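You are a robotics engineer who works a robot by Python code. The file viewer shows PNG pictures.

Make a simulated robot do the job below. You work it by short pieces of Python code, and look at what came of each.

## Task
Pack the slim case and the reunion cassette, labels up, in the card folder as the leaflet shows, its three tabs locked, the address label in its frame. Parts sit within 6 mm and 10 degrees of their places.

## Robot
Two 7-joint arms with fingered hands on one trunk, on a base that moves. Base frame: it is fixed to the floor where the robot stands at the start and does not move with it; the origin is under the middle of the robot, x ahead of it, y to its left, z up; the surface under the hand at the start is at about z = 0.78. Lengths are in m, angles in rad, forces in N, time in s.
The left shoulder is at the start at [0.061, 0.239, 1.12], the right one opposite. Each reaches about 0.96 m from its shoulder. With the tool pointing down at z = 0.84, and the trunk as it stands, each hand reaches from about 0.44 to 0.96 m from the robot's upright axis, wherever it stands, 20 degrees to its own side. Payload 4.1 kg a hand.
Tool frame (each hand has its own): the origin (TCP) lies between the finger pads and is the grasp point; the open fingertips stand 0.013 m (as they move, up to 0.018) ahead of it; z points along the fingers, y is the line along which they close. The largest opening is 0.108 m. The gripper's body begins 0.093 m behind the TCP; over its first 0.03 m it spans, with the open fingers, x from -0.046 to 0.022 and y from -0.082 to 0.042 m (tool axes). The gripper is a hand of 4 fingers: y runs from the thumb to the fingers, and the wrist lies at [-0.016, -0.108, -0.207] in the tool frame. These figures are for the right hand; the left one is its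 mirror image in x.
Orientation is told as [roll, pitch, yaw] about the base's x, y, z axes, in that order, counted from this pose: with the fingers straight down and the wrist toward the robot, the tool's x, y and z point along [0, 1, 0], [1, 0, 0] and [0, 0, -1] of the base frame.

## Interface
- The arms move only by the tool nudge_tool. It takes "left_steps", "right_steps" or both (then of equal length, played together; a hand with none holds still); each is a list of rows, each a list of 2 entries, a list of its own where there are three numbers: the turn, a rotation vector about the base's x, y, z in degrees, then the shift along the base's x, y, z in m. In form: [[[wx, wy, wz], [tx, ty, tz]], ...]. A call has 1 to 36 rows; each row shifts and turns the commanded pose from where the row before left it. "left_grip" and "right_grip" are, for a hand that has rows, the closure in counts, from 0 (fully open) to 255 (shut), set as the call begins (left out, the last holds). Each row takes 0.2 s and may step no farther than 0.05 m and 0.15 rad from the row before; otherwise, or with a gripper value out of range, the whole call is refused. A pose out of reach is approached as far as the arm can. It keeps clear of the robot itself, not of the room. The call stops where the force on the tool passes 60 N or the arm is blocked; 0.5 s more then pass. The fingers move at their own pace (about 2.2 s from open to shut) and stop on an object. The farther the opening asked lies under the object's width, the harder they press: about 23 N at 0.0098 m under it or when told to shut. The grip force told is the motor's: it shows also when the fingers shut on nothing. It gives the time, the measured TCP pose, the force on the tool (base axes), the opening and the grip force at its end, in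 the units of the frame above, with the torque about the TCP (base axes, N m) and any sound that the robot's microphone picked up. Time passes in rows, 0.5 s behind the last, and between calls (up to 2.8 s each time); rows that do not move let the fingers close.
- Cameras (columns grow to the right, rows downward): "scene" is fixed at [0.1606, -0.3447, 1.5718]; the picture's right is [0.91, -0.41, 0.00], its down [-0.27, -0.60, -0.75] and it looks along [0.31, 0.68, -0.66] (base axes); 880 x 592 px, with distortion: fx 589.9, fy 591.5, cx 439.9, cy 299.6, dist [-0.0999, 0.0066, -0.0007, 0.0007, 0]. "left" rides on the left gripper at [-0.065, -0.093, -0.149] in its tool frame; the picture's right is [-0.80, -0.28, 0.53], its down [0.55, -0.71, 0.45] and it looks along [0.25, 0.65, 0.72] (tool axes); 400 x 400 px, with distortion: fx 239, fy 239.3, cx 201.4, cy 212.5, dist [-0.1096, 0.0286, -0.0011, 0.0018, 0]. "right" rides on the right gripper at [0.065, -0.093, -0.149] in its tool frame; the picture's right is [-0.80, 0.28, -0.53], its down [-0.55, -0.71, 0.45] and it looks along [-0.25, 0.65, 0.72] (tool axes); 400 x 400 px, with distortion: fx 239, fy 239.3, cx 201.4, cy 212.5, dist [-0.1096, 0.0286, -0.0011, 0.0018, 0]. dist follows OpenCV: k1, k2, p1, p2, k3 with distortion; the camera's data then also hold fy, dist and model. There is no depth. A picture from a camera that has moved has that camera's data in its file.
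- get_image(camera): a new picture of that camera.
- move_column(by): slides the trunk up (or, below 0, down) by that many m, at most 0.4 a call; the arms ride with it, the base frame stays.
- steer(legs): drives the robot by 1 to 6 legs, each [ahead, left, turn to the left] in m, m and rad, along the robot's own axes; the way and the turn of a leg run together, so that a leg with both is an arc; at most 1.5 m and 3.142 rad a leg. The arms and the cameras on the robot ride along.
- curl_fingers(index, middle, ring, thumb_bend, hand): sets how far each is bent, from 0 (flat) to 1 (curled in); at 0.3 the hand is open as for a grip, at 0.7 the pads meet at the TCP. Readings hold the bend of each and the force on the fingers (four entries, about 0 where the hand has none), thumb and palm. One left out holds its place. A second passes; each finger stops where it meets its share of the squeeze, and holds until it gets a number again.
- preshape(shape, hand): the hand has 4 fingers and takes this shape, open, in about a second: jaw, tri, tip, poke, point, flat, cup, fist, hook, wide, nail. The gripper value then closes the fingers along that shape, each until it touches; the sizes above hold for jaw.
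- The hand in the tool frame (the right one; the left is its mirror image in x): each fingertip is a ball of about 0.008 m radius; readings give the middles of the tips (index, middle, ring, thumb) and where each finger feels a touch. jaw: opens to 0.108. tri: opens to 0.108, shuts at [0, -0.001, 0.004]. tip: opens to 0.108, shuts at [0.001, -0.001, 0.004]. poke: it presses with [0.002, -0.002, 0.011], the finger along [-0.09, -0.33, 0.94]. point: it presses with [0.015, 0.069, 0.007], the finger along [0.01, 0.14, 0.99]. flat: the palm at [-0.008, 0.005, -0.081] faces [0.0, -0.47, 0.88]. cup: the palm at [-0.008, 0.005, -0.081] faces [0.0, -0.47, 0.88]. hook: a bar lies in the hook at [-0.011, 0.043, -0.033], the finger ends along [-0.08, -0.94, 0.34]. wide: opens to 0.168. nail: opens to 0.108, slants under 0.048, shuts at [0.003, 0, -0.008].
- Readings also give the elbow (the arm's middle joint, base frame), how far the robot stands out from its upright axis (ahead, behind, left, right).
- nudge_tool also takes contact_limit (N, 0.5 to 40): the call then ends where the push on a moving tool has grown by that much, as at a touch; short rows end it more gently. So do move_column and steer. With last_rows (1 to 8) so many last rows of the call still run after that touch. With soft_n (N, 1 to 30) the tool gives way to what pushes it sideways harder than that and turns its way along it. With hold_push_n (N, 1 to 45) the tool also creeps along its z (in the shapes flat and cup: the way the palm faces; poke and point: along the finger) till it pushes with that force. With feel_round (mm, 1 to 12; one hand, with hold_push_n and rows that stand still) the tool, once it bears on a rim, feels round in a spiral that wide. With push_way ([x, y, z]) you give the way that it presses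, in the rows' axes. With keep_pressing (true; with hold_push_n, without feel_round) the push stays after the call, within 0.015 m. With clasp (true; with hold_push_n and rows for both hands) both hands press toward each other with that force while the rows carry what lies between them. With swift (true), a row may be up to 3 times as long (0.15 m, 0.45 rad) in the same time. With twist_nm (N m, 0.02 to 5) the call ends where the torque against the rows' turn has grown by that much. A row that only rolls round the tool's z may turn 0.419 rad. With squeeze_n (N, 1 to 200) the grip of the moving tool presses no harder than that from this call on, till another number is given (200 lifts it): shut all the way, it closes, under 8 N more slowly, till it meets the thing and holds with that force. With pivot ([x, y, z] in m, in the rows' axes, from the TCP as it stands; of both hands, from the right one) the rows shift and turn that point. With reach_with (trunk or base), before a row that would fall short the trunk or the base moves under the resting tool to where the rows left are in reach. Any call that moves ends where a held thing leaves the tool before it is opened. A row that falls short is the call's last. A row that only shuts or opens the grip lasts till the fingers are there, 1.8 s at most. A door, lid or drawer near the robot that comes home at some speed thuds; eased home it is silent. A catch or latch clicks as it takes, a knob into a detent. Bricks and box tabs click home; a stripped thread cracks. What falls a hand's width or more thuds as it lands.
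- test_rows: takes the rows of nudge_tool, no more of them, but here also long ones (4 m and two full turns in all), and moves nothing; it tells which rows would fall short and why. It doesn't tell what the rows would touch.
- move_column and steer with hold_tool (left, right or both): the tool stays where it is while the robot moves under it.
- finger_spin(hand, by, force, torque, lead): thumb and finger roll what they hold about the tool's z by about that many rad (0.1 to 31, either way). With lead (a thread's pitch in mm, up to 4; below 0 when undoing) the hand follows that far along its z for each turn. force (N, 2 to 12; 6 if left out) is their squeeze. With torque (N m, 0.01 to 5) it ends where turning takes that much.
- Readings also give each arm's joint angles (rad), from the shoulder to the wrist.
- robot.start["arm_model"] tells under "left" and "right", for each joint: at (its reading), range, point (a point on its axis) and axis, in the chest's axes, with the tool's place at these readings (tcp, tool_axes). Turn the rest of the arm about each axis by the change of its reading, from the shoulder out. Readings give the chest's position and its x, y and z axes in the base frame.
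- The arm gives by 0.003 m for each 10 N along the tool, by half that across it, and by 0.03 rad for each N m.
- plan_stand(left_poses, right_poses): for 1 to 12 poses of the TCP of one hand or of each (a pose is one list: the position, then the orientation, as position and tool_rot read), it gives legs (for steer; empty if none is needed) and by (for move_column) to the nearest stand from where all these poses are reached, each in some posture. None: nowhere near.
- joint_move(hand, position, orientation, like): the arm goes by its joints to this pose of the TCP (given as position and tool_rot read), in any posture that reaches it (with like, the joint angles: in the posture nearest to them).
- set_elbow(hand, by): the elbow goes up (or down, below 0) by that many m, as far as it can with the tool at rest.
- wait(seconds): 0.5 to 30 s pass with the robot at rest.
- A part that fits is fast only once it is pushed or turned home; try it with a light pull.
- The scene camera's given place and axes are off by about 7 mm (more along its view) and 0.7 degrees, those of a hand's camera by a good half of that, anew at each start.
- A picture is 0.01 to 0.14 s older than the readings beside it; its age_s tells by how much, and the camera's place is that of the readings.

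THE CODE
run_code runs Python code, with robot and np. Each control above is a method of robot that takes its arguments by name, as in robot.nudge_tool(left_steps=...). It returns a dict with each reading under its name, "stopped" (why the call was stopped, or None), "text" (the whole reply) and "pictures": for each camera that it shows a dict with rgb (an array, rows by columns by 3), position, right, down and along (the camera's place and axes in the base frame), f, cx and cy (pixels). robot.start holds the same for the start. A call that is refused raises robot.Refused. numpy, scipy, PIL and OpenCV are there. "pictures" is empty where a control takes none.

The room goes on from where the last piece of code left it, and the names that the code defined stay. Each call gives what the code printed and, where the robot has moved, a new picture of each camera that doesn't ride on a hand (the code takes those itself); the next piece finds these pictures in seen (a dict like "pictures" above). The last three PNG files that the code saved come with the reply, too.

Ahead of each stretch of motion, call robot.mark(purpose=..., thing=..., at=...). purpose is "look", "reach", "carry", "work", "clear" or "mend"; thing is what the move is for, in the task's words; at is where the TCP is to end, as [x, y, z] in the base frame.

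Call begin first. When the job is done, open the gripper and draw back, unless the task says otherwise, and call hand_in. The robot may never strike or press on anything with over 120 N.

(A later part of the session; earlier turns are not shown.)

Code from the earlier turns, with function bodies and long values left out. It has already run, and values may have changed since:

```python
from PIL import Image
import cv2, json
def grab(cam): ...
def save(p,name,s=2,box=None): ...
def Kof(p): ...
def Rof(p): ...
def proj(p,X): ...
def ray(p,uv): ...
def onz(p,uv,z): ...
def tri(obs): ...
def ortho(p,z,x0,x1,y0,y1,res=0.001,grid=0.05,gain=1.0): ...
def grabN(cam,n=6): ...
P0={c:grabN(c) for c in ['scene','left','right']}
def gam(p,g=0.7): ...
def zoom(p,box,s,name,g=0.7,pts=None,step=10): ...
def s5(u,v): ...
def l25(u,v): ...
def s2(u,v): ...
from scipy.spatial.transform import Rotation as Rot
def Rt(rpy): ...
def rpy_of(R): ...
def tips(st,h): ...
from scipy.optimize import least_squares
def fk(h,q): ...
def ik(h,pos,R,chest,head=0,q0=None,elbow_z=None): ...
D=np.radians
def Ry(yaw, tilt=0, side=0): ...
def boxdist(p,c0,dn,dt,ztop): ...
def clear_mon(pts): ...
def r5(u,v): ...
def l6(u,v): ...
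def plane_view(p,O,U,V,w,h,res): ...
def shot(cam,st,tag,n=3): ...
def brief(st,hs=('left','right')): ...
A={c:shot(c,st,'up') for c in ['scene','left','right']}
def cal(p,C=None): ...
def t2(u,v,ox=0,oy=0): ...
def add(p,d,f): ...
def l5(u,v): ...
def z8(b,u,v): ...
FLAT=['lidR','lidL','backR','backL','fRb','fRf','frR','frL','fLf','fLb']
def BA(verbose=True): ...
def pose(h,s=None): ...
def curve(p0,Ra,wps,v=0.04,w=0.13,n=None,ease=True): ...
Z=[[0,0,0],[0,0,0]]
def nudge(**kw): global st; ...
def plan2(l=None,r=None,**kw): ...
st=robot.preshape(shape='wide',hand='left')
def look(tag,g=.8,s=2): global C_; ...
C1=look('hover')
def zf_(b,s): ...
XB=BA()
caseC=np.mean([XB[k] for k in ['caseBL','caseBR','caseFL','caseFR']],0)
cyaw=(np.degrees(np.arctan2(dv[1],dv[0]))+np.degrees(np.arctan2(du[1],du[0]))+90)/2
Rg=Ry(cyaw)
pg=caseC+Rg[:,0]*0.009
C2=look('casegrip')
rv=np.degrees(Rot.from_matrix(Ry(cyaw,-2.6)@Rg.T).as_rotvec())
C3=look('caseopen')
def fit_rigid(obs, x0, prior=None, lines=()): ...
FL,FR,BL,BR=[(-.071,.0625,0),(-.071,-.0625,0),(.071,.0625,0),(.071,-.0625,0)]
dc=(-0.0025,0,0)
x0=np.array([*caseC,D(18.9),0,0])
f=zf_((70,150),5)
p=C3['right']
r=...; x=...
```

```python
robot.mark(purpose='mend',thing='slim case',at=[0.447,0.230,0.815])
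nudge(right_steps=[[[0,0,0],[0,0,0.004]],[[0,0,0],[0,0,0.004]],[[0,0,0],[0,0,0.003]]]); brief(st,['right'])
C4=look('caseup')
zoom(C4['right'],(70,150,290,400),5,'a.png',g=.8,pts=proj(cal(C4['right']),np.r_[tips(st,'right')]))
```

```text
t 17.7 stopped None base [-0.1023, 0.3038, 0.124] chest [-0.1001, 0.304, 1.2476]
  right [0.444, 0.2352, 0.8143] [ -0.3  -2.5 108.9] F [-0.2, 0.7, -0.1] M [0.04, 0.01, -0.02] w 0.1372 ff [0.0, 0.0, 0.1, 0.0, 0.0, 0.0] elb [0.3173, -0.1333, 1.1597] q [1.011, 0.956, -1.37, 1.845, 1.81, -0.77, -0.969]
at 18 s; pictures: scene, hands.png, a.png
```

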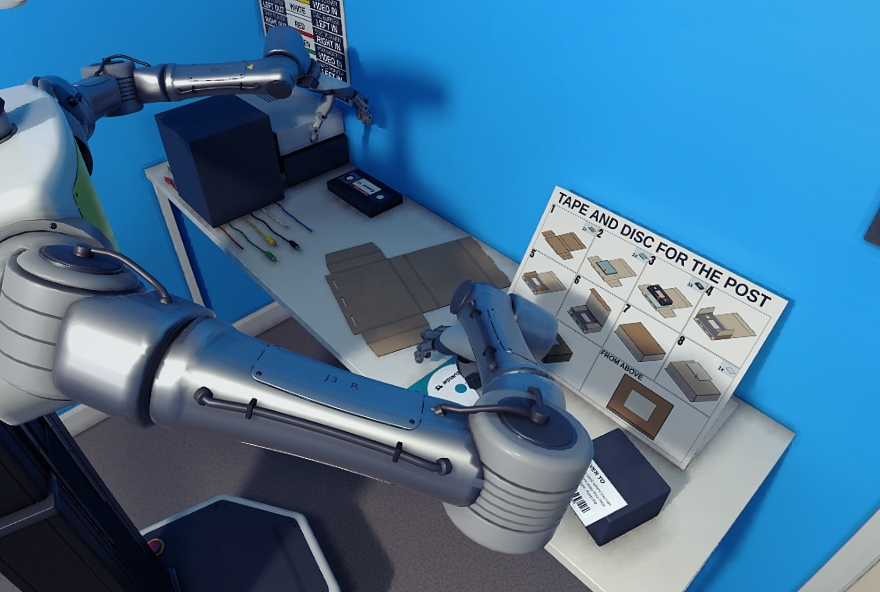

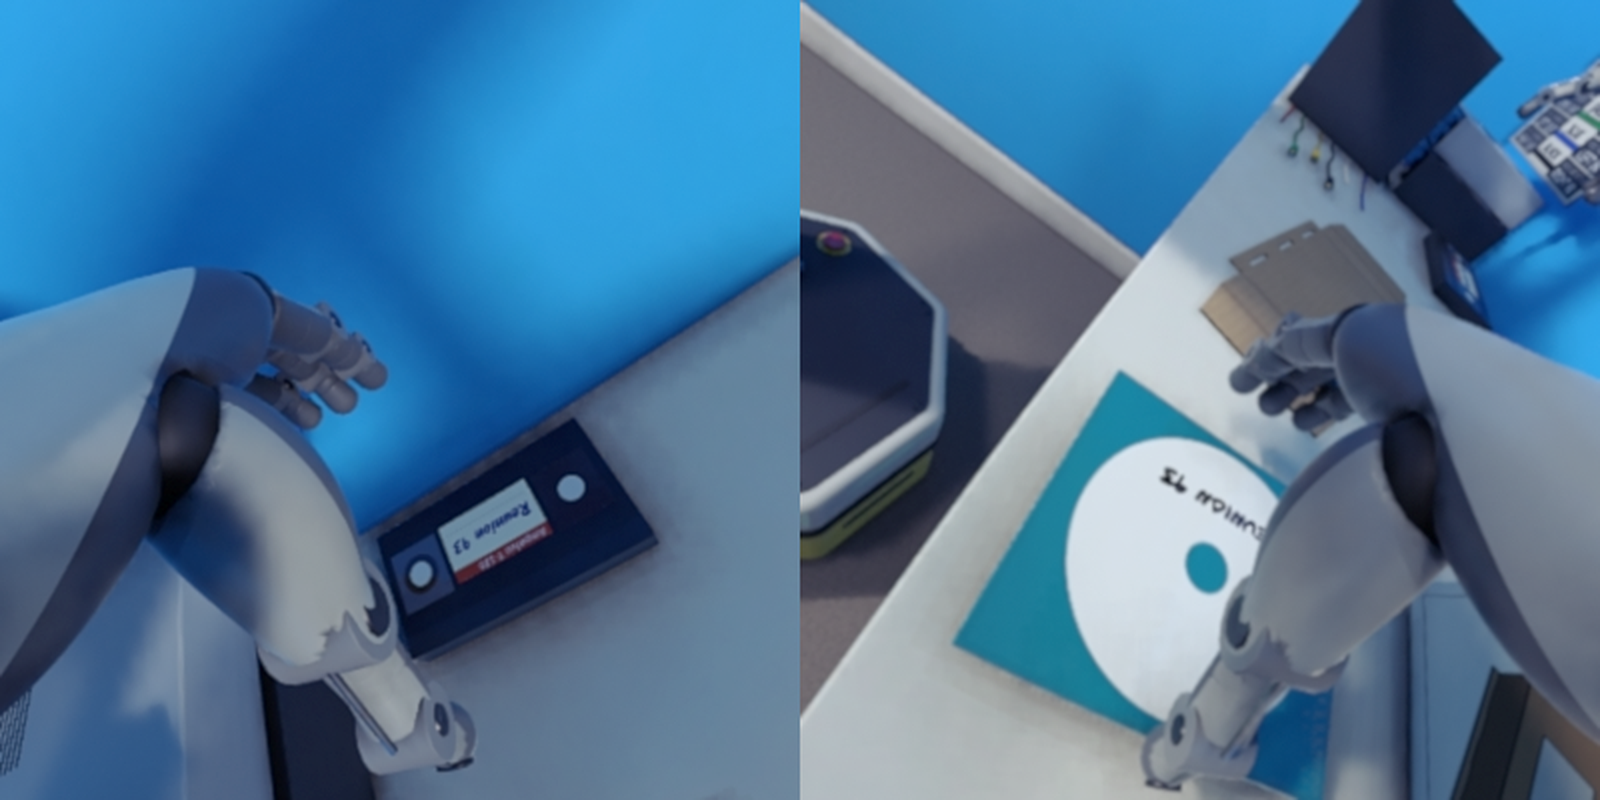

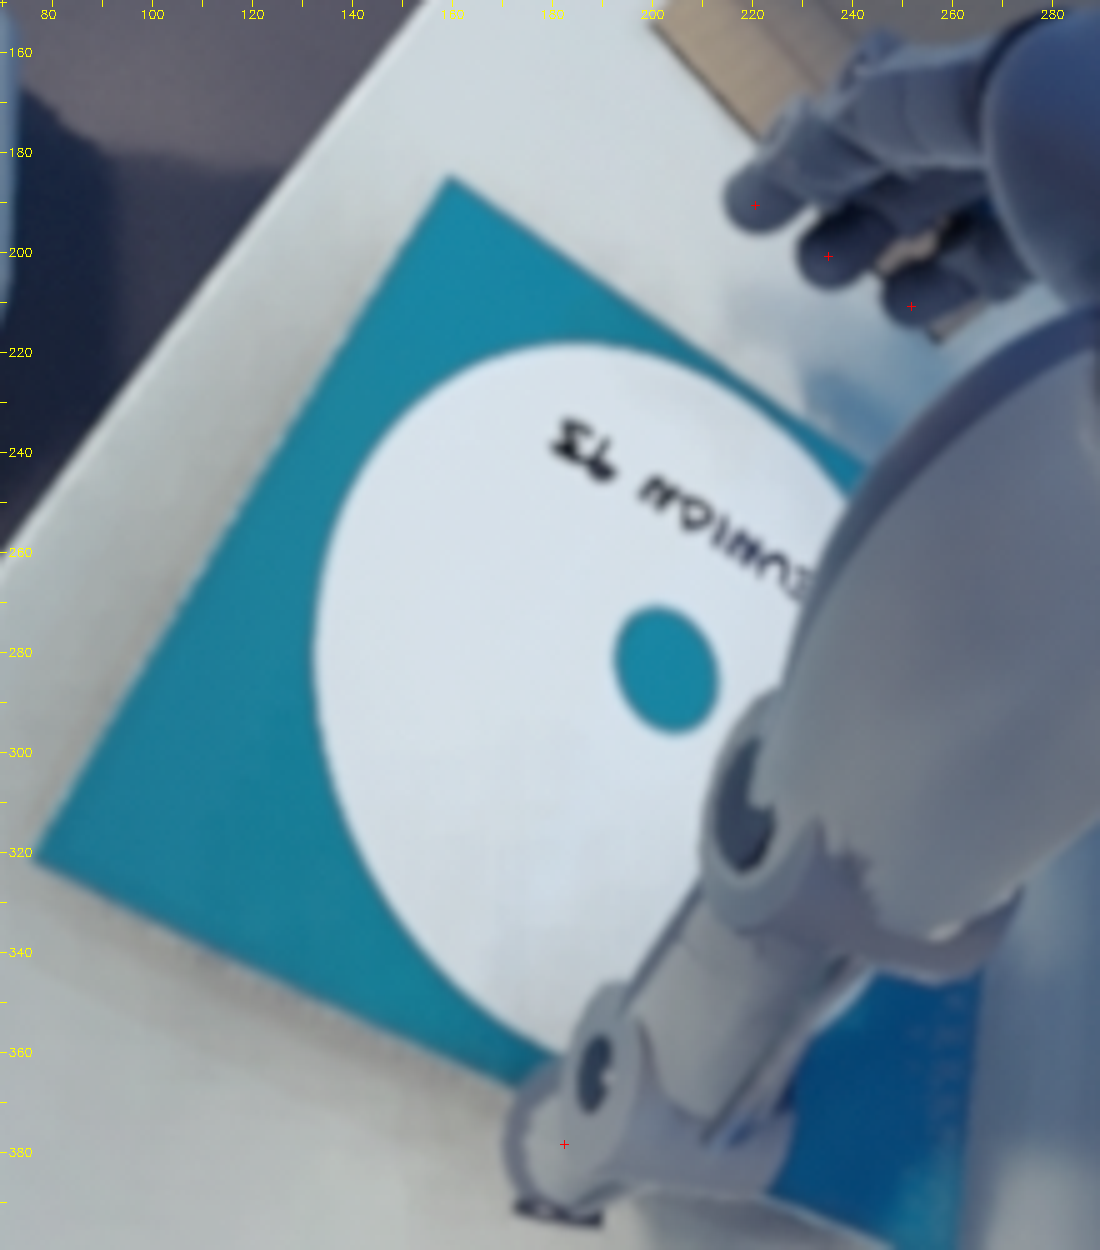

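```python
f=zf_((70,150),5);p=C4['right']
x,r=fit_rigid([(p,FL,f(450,173)),(p,FR,f(32,859)),(p,dc,f(667,670))],x0,lines=[(p,FL,BL,np.array(f(862,463))),(p,FR,BR,np.array(f(510,1085))),(p,FR,BR,np.array(f(880,1243))),(p,BL,BR,np.array(f(972,1100)))]);print(x[:3].round(4),np.degrees(x[3:]).round(1),r)
cyaw=np.degrees(x[3])+90; caseC=x[:3].copy()
Rg=Ry(cyaw,-1); pg=caseC+Rg[:,0]*0.009; pg[2]=0.7995
robot.mark(purpose='mend',thing='slim case',at=pg.tolist())
p0,Ra=pose('right')
rows=curve(p0,Ra,[([pg[0],pg[1],p0[2]],Rg)],n=2)+[[[0,0,0],[0,0,(pg[2]-p0[2])/3]]]*3
nudge(right_steps=rows,right_grip=28); brief(st,['right']); print(tips(st,'right').round(4),st.get('right_touch'))
if max(st['right_finger forces'])<0.3:
    nudge(right_steps=[Z]*3,right_grip=100,squeeze_n=8); brief(st,['right']); print(tips(st,'right').round(4),st['right_fingertips'],st.get('right_touch'))
C5=look('casegrip2')
```

```text
[0.4574 0.2312 0.8062] [18.8  0.1 -0.4] [ 0.1 -0.1  0.2 -0.1 -0.3  0.1  0.  -0.3  0.1  0.1]
t 18.9 stopped None base [-0.1023, 0.3038, 0.124] chest [-0.0999, 0.3041, 1.2476]
  right [0.4491, 0.2288, 0.7989] [  0.3  -1.2 108.9] F [0.1, -0.8, -1.0] M [0.0, 0.0, 0.0] w 0.1496 ff [0.0, 0.0, 0.0, 0.1, 0.1, 0.1] elb [0.3193, -0.1284, 1.1531] q [1.002, 0.937, -1.377, 1.803, 1.803, -0.787, -0.986]
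[[0.4139 0.3026 0.8122]
 [0.431  0.309  0.8099]
 [0.4492 0.3167 0.8142]
 [0.485  0.1527 0.8077]] None
t 20.8 stopped None base [-0.1023, 0.3038, 0.124] chest [-0.1003, 0.3042, 1.2476]
  right [0.4493, 0.2277, 0.8003] [  0.3  -1.1 108.9] F [-0.6, 1.1, 2.6] M [-0.07, 0.0, -0.02] w 0.1296 ff [4.0, 1.1, 1.6, 0.1, 6.1, 0.0] elb [0.3211, -0.13, 1.1533] q [1.004, 0.939, -1.377, 1.805, 1.803, -0.787, -0.983]
[[0.4202 0.286  0.7996]
 [0.4379 0.2922 0.7991]
 [0.4555 0.2975 0.8027]
 [0.4816 0.1607 0.8022]] [[0.0086, 0.0646, 0.002], [-0.0102, 0.0647, 0.0024], [-0.0285, 0.064, -0.0013], [-0.0088, -0.0738, -0.0033]] [[0.0097, 0.0578, -0.0025], [-0.0095, 0.0582, 0.0017], [-0.0281, 0.0585, -0.0016], [-0.0083, -0.067, -0.005]]
at 21 s; pictures: scene, hands.png
```

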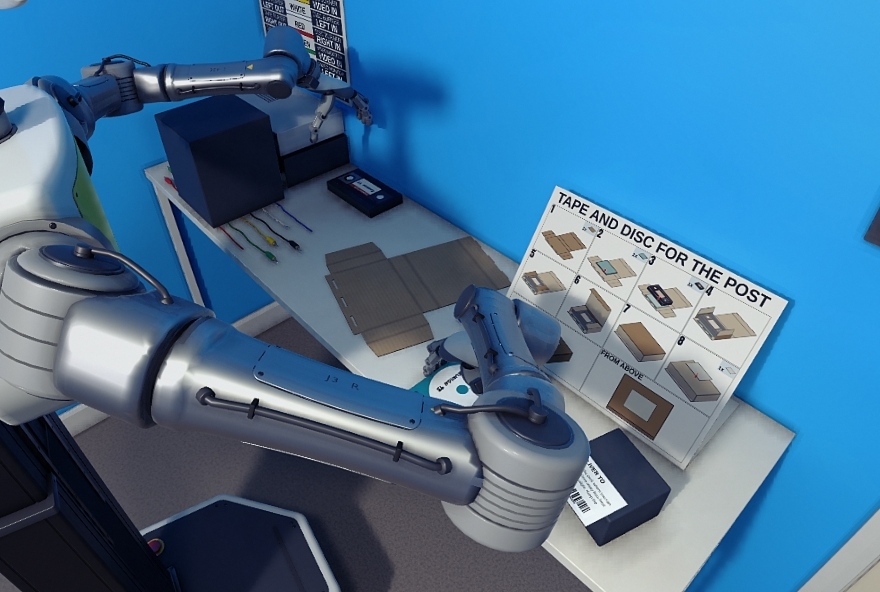

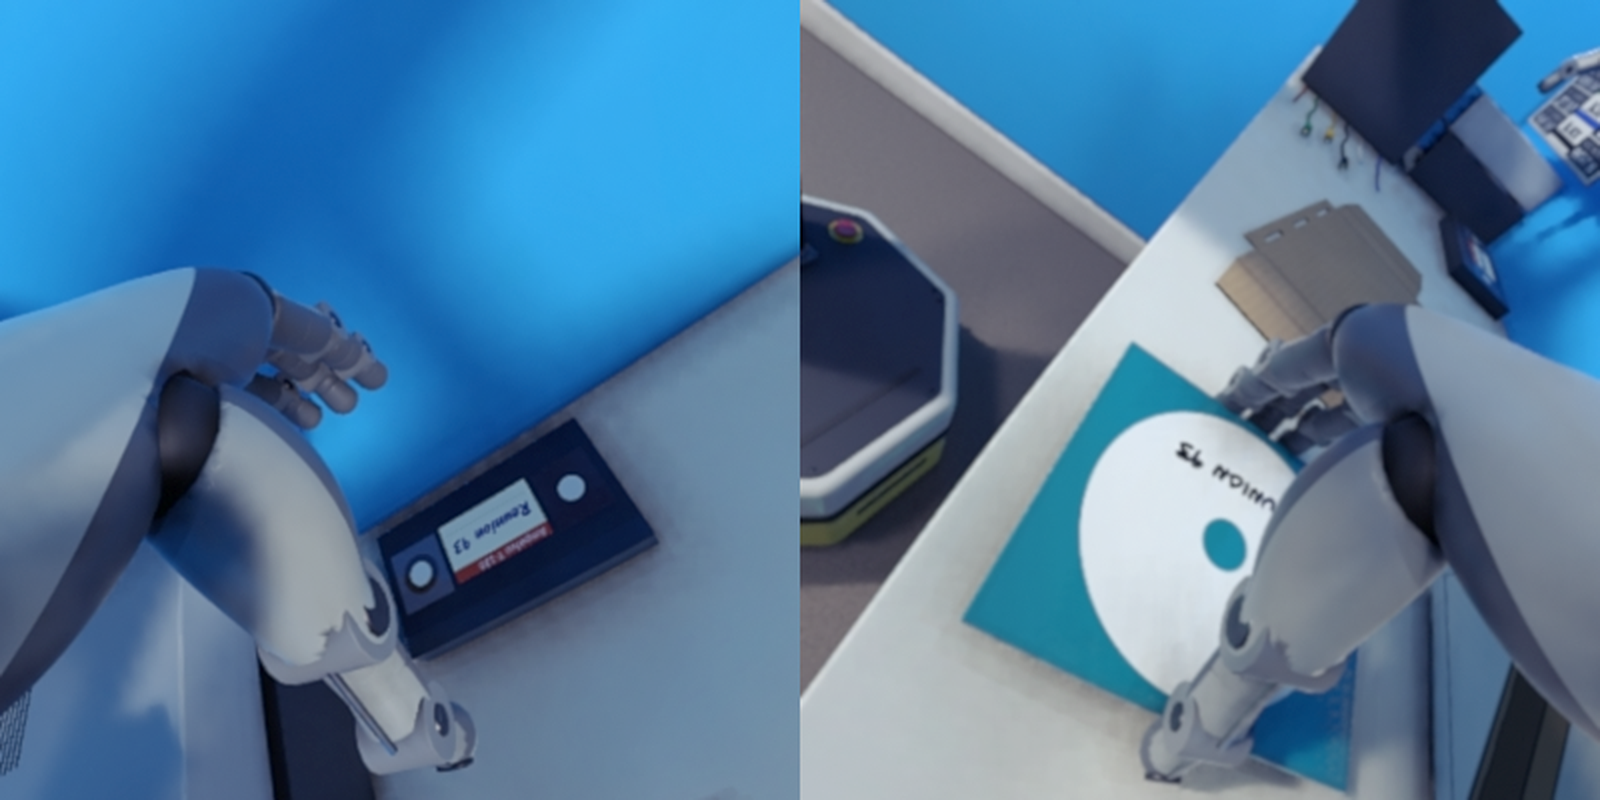

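```python
fyaw=D(0.9); FO=np.array([0.4135,0.549,0.7835])
def F2B(u,v,w=0): return FO+np.array([u*np.cos(fyaw)-v*np.sin(fyaw),u*np.sin(fyaw)+v*np.cos(fyaw),w])
def fview(p,u0,u1,v0,v1,w=0,res=0.0003,g=0.7,grid=0.02):
    us=np.arange(u1,u0,-res);vs=np.arange(v1,v0,-res);V_,U_=np.meshgrid(vs,us)
    X=np.stack([FO[0]+U_*np.cos(fyaw)-V_*np.sin(fyaw),FO[1]+U_*np.sin(fyaw)+V_*np.cos(fyaw),FO[2]+w+0*U_],-1)
    uv=proj(cal(p),X.reshape(-1,3)).astype(np.float32)
    im=gam(cv2.remap(p['rgb'],uv[:,0].reshape(U_.shape),uv[:,1].reshape(U_.shape),cv2.INTER_CUBIC),g).copy()
    if grid:
        for u in np.arange(np.ceil(u0/grid)*grid,u1,grid):
            r=int(round((u1-u)/res)); cv2.putText(im,'%d'%round(u*1000),(2,r+4),0,0.4,(255,255,0),1)
            for v in np.arange(np.ceil(v0/grid)*grid,v1,grid):
                cv2.drawMarker(im,(int(round((v1-v)/res)),r),(255,255,0),cv2.MARKER_CROSS,4,1)
        for v in np.arange(np.ceil(v0/grid)*grid,v1,grid): cv2.putText(im,'%d'%round(v*1000),(int(round((v1-v)/res))-12,12),0,0.4,(255,255,0),1)
    return im
Image.fromarray(fview(P0['left'],-0.1,0.29,-0.19,0.19)).save('a.png')
Image.fromarray(fview(A['scene'],-0.1,0.29,-0.19,0.19)).save('b.png')
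from scipy.signal import find_peaks
for p in [P0['left'],A['left'],A['scene']]:
    im=fview(p,-0.1,0.29,-0.09,0.0,grid=0,res=0.0002).astype(float).mean(2).mean(1)
    from scipy.ndimage import gaussian_filter1d as gf
    d=gf(im,40)-gf(im,4); k,_=find_peaks(d,height=1.2); print('u',((0.29-k*0.0002)*1000).round(1),d[k].round(1))
    im=fview(p,-0.03,0.04,-0.19,0.19,grid=0,res=0.0002).astype(float).mean(2).mean(0)
    d=gf(im,40)-gf(im,4); k,_=find_peaks(d,height=1.2); print('v',((0.19-k*0.0002)*1000).round(1),d[k].round(1))
```

```text
u [268.  234.8 101.6  65.4  18.8  11.4 -34.8 -42.4 -66.4 -78.2] [15.4  7.5  7.5  7.7  1.3  1.4  1.3  1.2  3.6 15.8]
v [ 169.   147.4   99.6   87.   -98.  -132.4 -169.6] [20.2  1.8 13.8  7.6  8.3  8.5 11.5]
u [267.2 234.2 101.4  65.   18.4  -4.2 -12.2 -35.2 -42.6 -58.2 -64.4 -73.2
 -77.8] [13.2  6.3  6.9  7.2  1.5  1.3  1.3  1.4  1.7  1.6  3.2 14.6 17.7]
v [ 182.6  160.   144.2  131.8   97.   -63.8  -96.6 -131.  -168.2] [ 4.2  7.8  7.   6.9  8.6  1.3  7.   7.6 17. ]
u [268.6 234.4 101.6  65.   18.4  11.2   3.6  -4.2 -11.8 -27.4 -34.8 -42.6
 -58.2 -64.6 -73.8 -79. ] [14.4  6.1  6.4  6.7  1.6  1.5  1.4  1.3  1.3  1.3  1.7  1.4  1.9  6.9
 11.3 22.7]
v [ 168.2  131.8   97.   -96.4 -130.8 -171. ] [18.3  7.6  7.8  6.4  6.9 35.1]
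at 21 s; pictures: a.png, b.png
```

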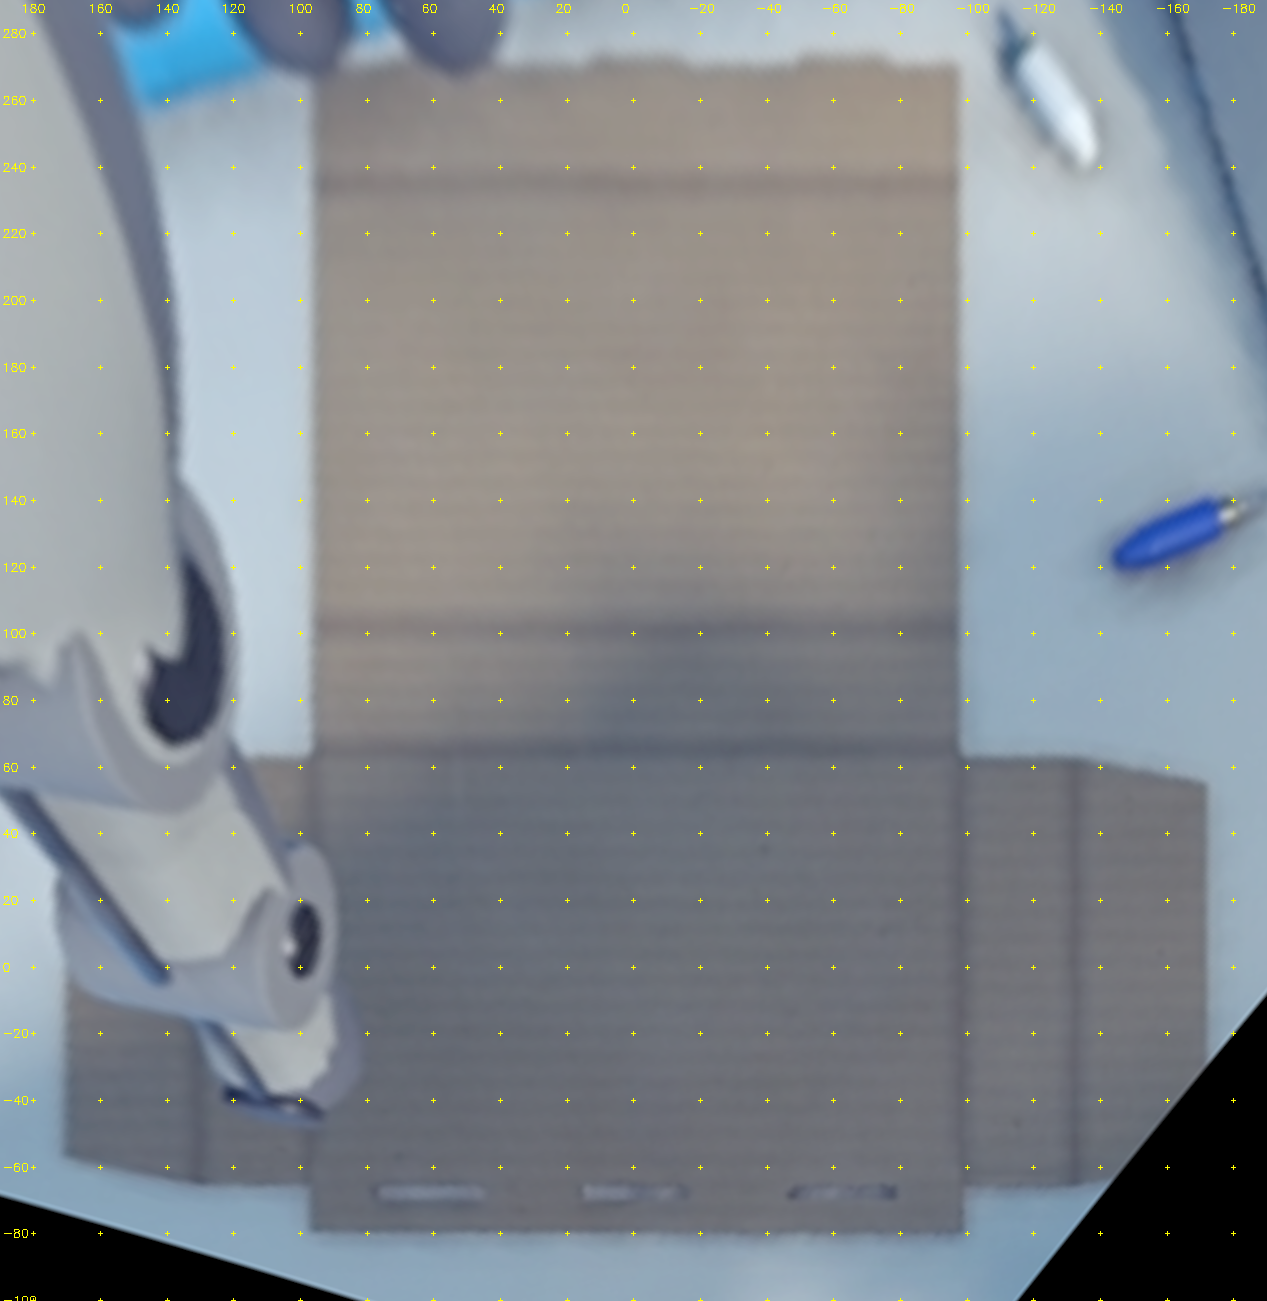

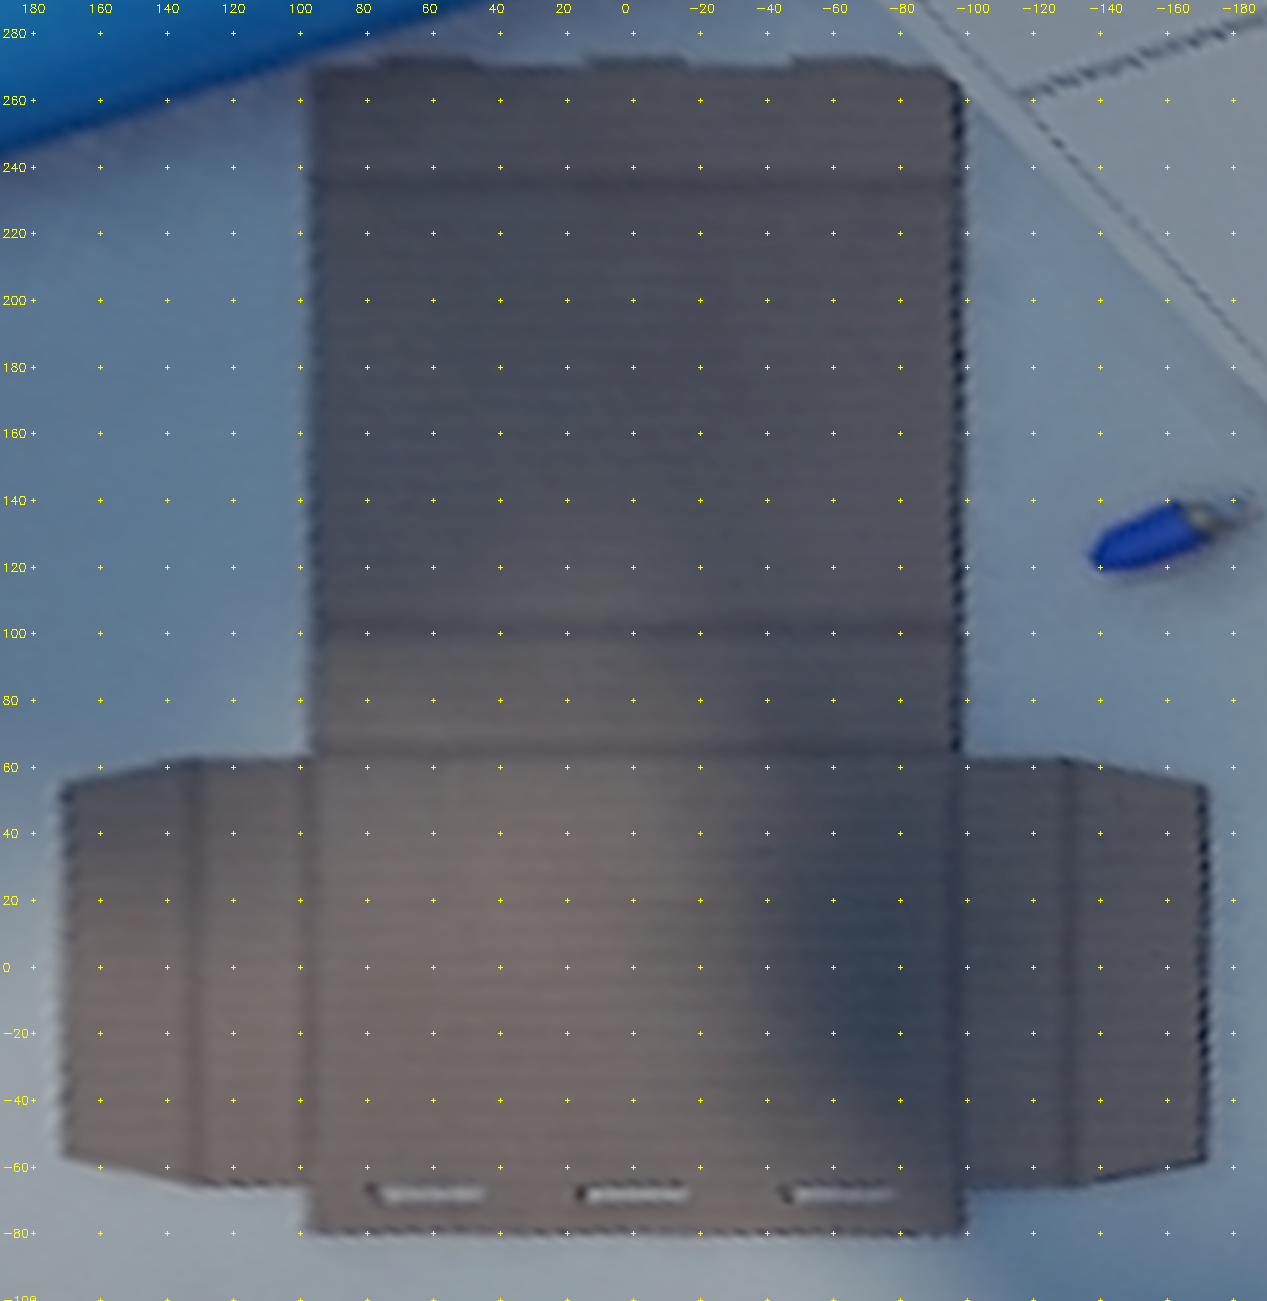

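```python
FO=F2B(-0.0013,-0.0005)
Rp=Ry(0.9,-1)
ph=FO-Rp@np.array([-0.009,-0.0045,0]); ph[2]=0.825
robot.mark(purpose='carry',thing='slim case',at=[ph[0],ph[1],0.795])
p0,Ra=pose('right')
pl=plan2(r=[(p0+[0,0,0.03],Ra),([0.44,0.30,0.875],Ry(85,-1)),([0.42,0.50,0.865],Ry(12,-1)),(ph,Rp)],v=0.035,w=0.12)
print(len(pl['right_steps']),robot.test_rows(**pl)['text'])
nudge(**pl); brief(st,['right']); print(st['right_fingertips'],st.get('right_touch'))
C6=look('casehover')
zoom(C6['right'],(0,100,400,400),3.5,'a.png',g=.8,pts=proj(cal(C6['right']),np.r_[[XB[k] for k in FLAT]]))
```

```text
20 every row is in reach
right fingertips at the last pose, as now bent (base frame): [[0.481, 0.567, 0.824], [0.481, 0.548, 0.824], [0.481, 0.53, 0.827], [0.342, 0.547, 0.827]]
t 25.3 stopped None base [-0.1023, 0.3038, 0.124] chest [-0.1, 0.3087, 1.2486]
  right [0.4163, 0.5578, 0.8245] [ 0.1 -0.7  0.7] F [-0.4, -0.3, -0.2] M [0.04, 0.0, 0.01] w 0.1169 ff [8.6, 6.8, 3.2, 0.0, 18.8, 0.0] elb [0.2844, 0.1985, 1.0108] q [0.92, -0.03, -1.36, 1.47, 0.211, -1.67, 1.696]
[[0.0098, 0.064, 0.0024], [-0.0099, 0.064, 0.0026], [-0.0271, 0.0648, -0.0008], [-0.0096, -0.0703, -0.0028]] [[0.0104, 0.0591, 0.0014], [-0.0087, 0.0589, 0.0034], [-0.0268, 0.059, -0.0013], [-0.009, -0.0663, -0.0035]]
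at 25 s; pictures: scene, hands.png, a.png
```

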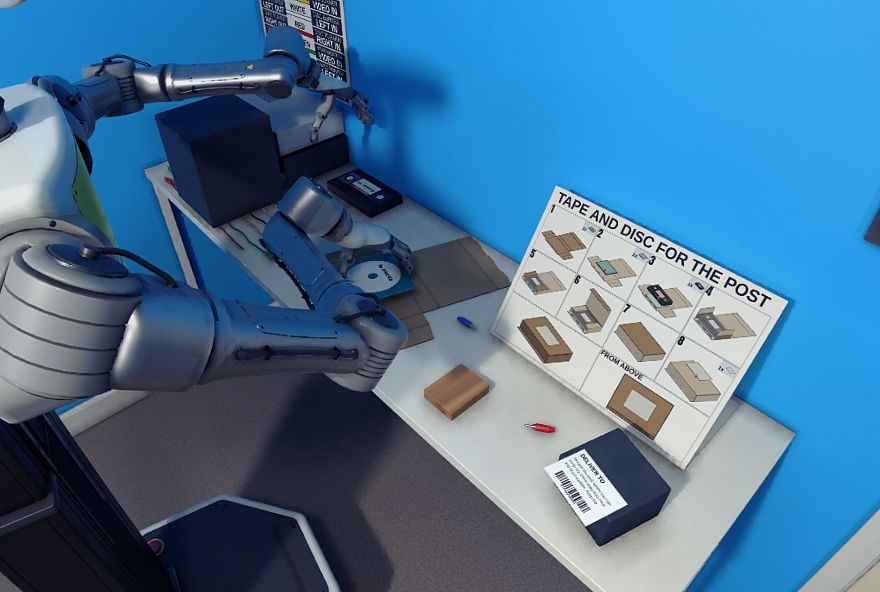

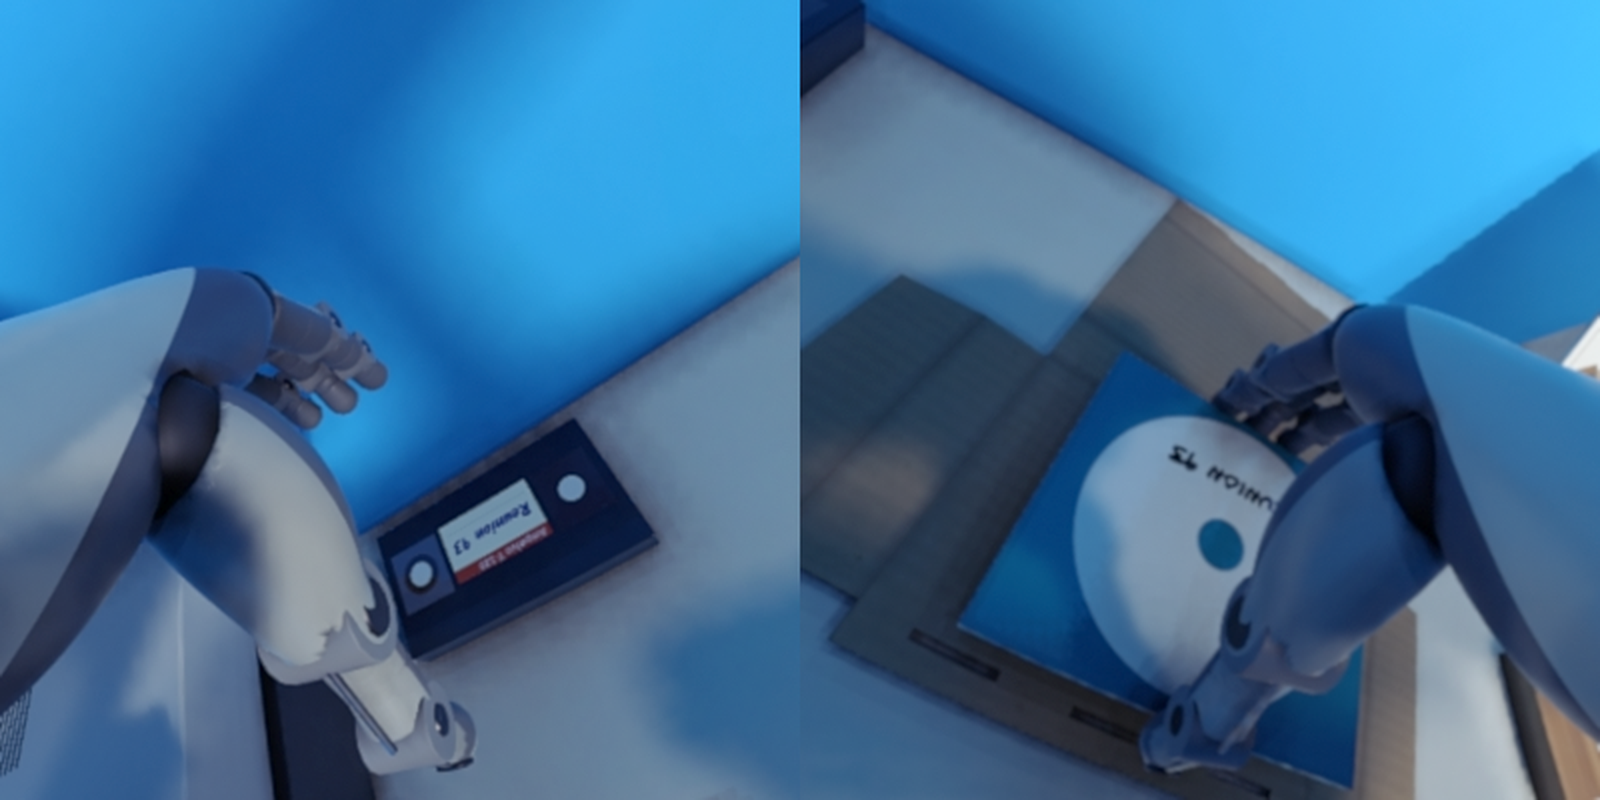

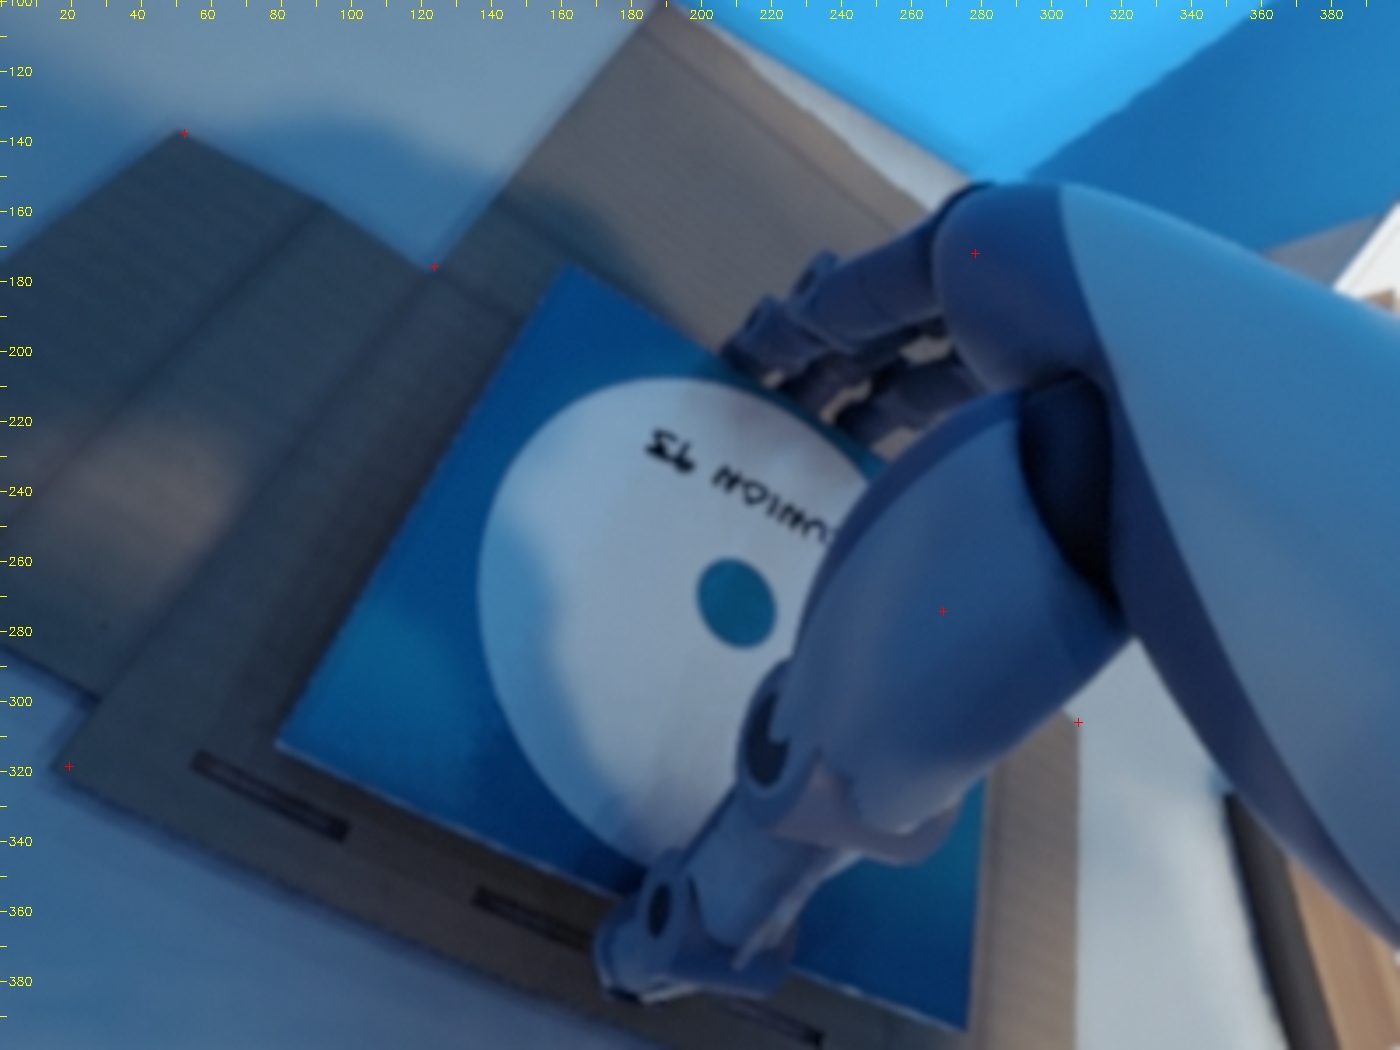

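```python
f=zf_((0,100),3.5);p=C6['right']
x0=np.array([0.412,0.549,0.83,D(-89),0,0])
xc,r=fit_rigid([(p,FL,f(570,263)),(p,FR,f(276,743)),(p,dc,f(736,603)),(p,BR,f(967,1031))],x0,lines=[(p,FL,BL,np.array(f(880,457))),(p,FL,BL,np.array(f(715,353))),(p,BL,BR,np.array(f(986,790)))]);print(xc[:3].round(4),np.degrees(xc[3:]).round(1),r)
FM=dict(frL=(-.0785,.097,0),frR=(-.0785,-.097,0),backL=(.0645,.097,0),backR=(.0645,-.097,0),fLb=(.0565,.171,0),fRb=(.0565,-.171,0),fLf=(-.0565,.171,0),fRf=(-.0565,-.171,0),wLf=(-.0645,.097,0),wRf=(-.0645,-.097,0),lidL=(.2713,.097,0),lidR=(.2713,-.097,0),sL1=(-.0665,.078,0),sL2=(-.0665,.046,0),sM1=(-.0665,.016,0),sM2=(-.0665,-.016,0),sR1=(-.0665,-.046,0),sR2=(-.0665,-.078,0))
x0=np.array([*FO,fyaw,0,0])
xf,r=fit_rigid([(p,FM['frL'],f(50,768)),(p,FM['wLf'],f(97,695)),(p,FM['fLb'],f(179,130)),(p,FM['backL'],f(432,275)),(p,FM['fRb'],f(1079,725)),(p,FM['sL1'],f(196,760)),(p,FM['sL2'],f(346,832)),(p,FM['sM1'],f(475,894)),(p,FM['sR2'],f(822,1042))],x0,prior=np.array([1,1,1,1,.003,.003]));print(xf[:3].round(4),np.degrees(xf[3:]).round(1),r)
zoom(C6['scene'],(310,220,440,330),8,'a.png',pts=proj(cal(C6['scene']),xc[:3]+Rot.from_euler('ZYX',xc[3:]).apply([FL,FR,BL,BR,dc])))
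```

```text
[0.4107 0.5479 0.8274] [-88.6  -4.6  -0.4] [-0.7 -0.2  0.6 -0.3 -0.2  0.2  0.   0.6  0.5 -0.  -0.3]
[0.4108 0.5503 0.7846] [ 0.7  0.1 -0.1] [ 0.4  0.6  2.2  1.  -0.1 -0.8  0.4 -0.7  0.2  0.1 -1.3 -0.8 -1.1  0.1
 -0.2  0.2 -0.4 -0.3 -0.   0.   0.  -0.   0.5 -0.3]
at 25 s; pictures: a.png
```

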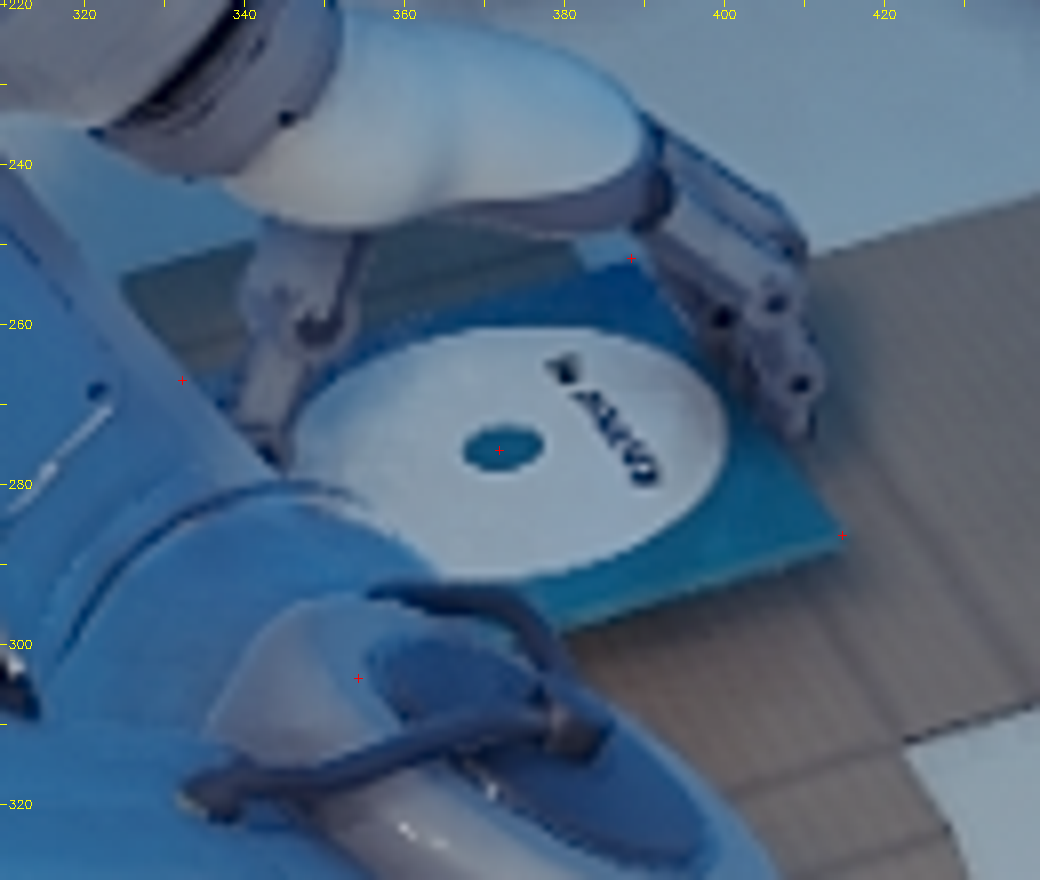

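```python
p0,Ra=pose('right')
dR=Rot.from_euler('z',D(-0.7))*Rot.from_euler('x',D(4.2))
cpos=xc[:3]-[0,0,0.0026]
tgt=np.array([xf[0]+0.0003,xf[1],0.801])
p1=tgt+dR.apply(p0-cpos); R1=dR.as_matrix()@Ra; print(p1)
robot.mark(purpose='carry',thing='slim case',at=[p1[0],p1[1],0.794])
rows=curve(p0,Ra,[(p1,R1)],n=4)+[[[0,0,0],[0,0,-0.002]]]*6
nudge(right_steps=rows,contact_limit=2.5); brief(st,['right']); print(tips(st,'right').round(4),st.get('right_touch'))
C7=look('casedown')
```

```text
[0.41677834 0.56010525 0.80145874]
t 28.0 stopped stopped in row 10 (right hand): the force on the tool changed by as much as was asked; the commanded pose now lies on the row's line, as far along as the tool got base [-0.1023, 0.3038, 0.124] chest [-0.1001, 0.3086, 1.2485]
  right [0.4166, 0.5611, 0.7932] [ 4.  -0.8  0. ] F [0.4, -0.9, 0.8] M [0.02, -0.09, -0.05] w 0.118 ff [8.0, 6.6, 2.7, 0.1, 16.7, 0.0] elb [0.2732, 0.1875, 0.9976] q [0.864, -0.021, -1.379, 1.428, 0.152, -1.559, 1.745]
[[0.48   0.5698 0.7925]
 [0.4806 0.5514 0.7908]
 [0.4804 0.5338 0.7934]
 [0.3441 0.5521 0.7944]] [[0.0097, 0.0585, 0.0001], [-0.0102, 0.0586, 0.0039], [-0.0265, 0.0591, -0.0014], [-0.009, -0.066, -0.0035]]
at 28 s; pictures: scene, hands.png
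```

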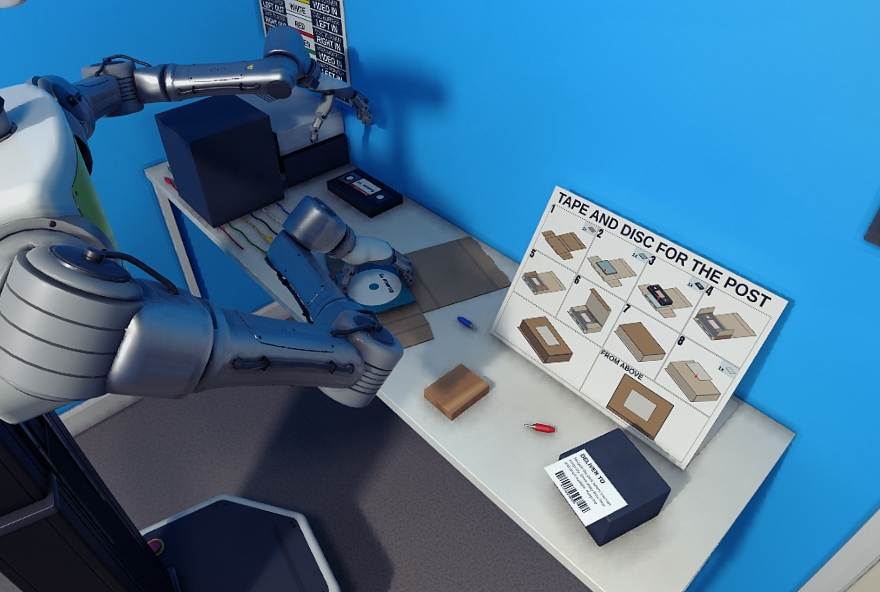

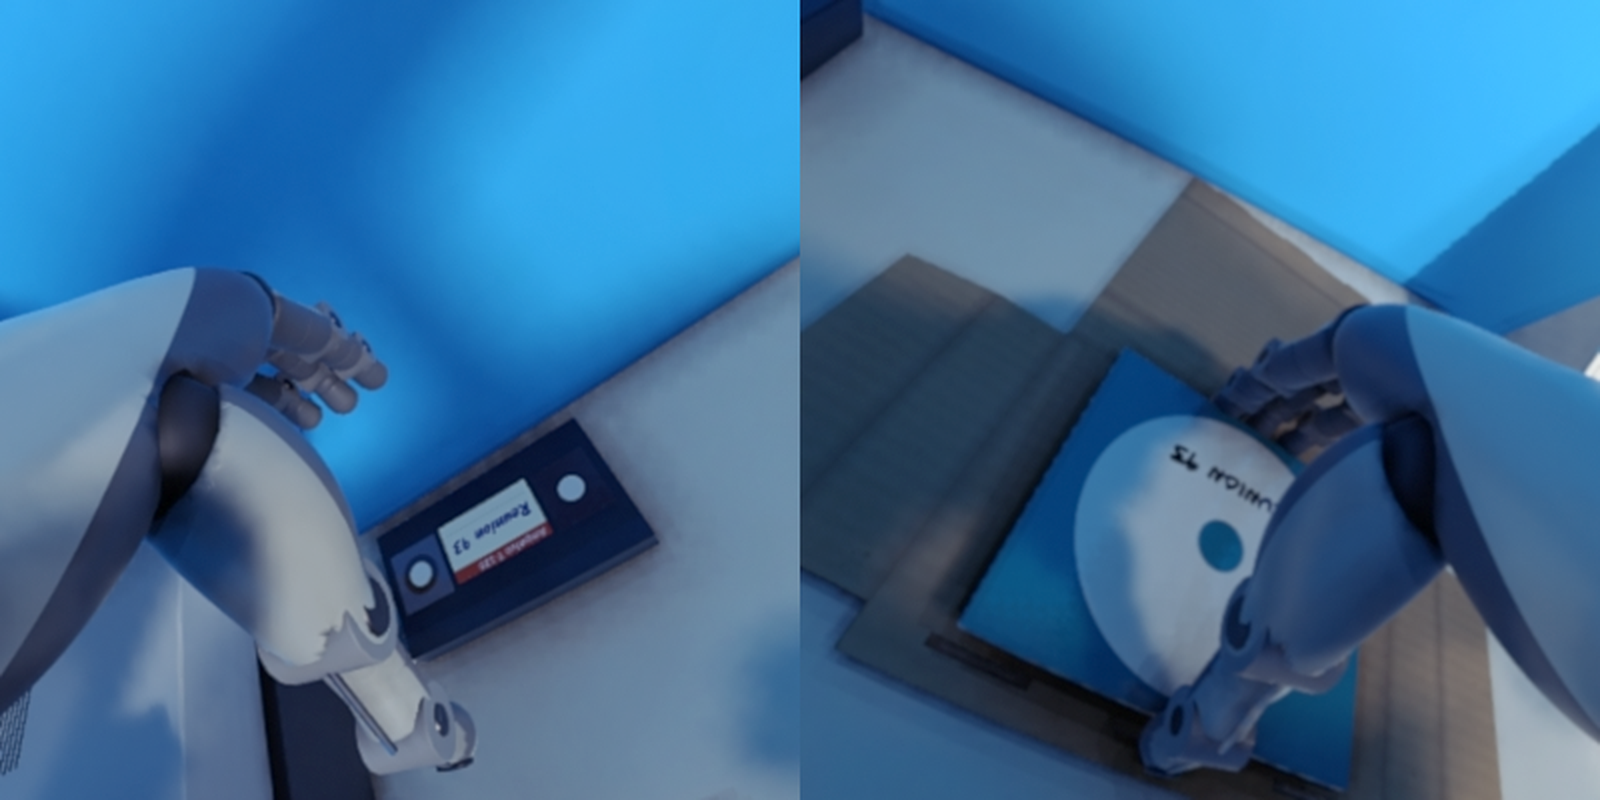

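```python
robot.mark(purpose='clear',thing='slim case',at=st['right_position'])
nudge(right_steps=[Z]*2,right_grip=30); brief(st,['right']); print(tips(st,'right').round(4),st.get('right_touch'))
C8=look('casereleased')
zoom(C8['right'],(0,100,400,400),3.5,'a.png',g=.7)
```

```text
t 29.7 stopped None base [-0.1023, 0.3038, 0.124] chest [-0.1001, 0.3086, 1.2486]
  right [0.4159, 0.5601, 0.7945] [ 4.1 -0.7  0. ] F [0.0, -0.2, -0.2] M [-0.03, 0.01, 0.02] w 0.1481 ff [0.1, 0.0, 0.0, 0.1, 0.0, 0.1] elb [0.2732, 0.1875, 0.9976] q [0.862, -0.019, -1.379, 1.431, 0.154, -1.56, 1.745]
[[0.4976 0.5676 0.8066]
 [0.4976 0.5487 0.8033]
 [0.498  0.5322 0.8066]
 [0.3338 0.5487 0.8023]] None
at 30 s; pictures: scene, hands.png, a.png
```

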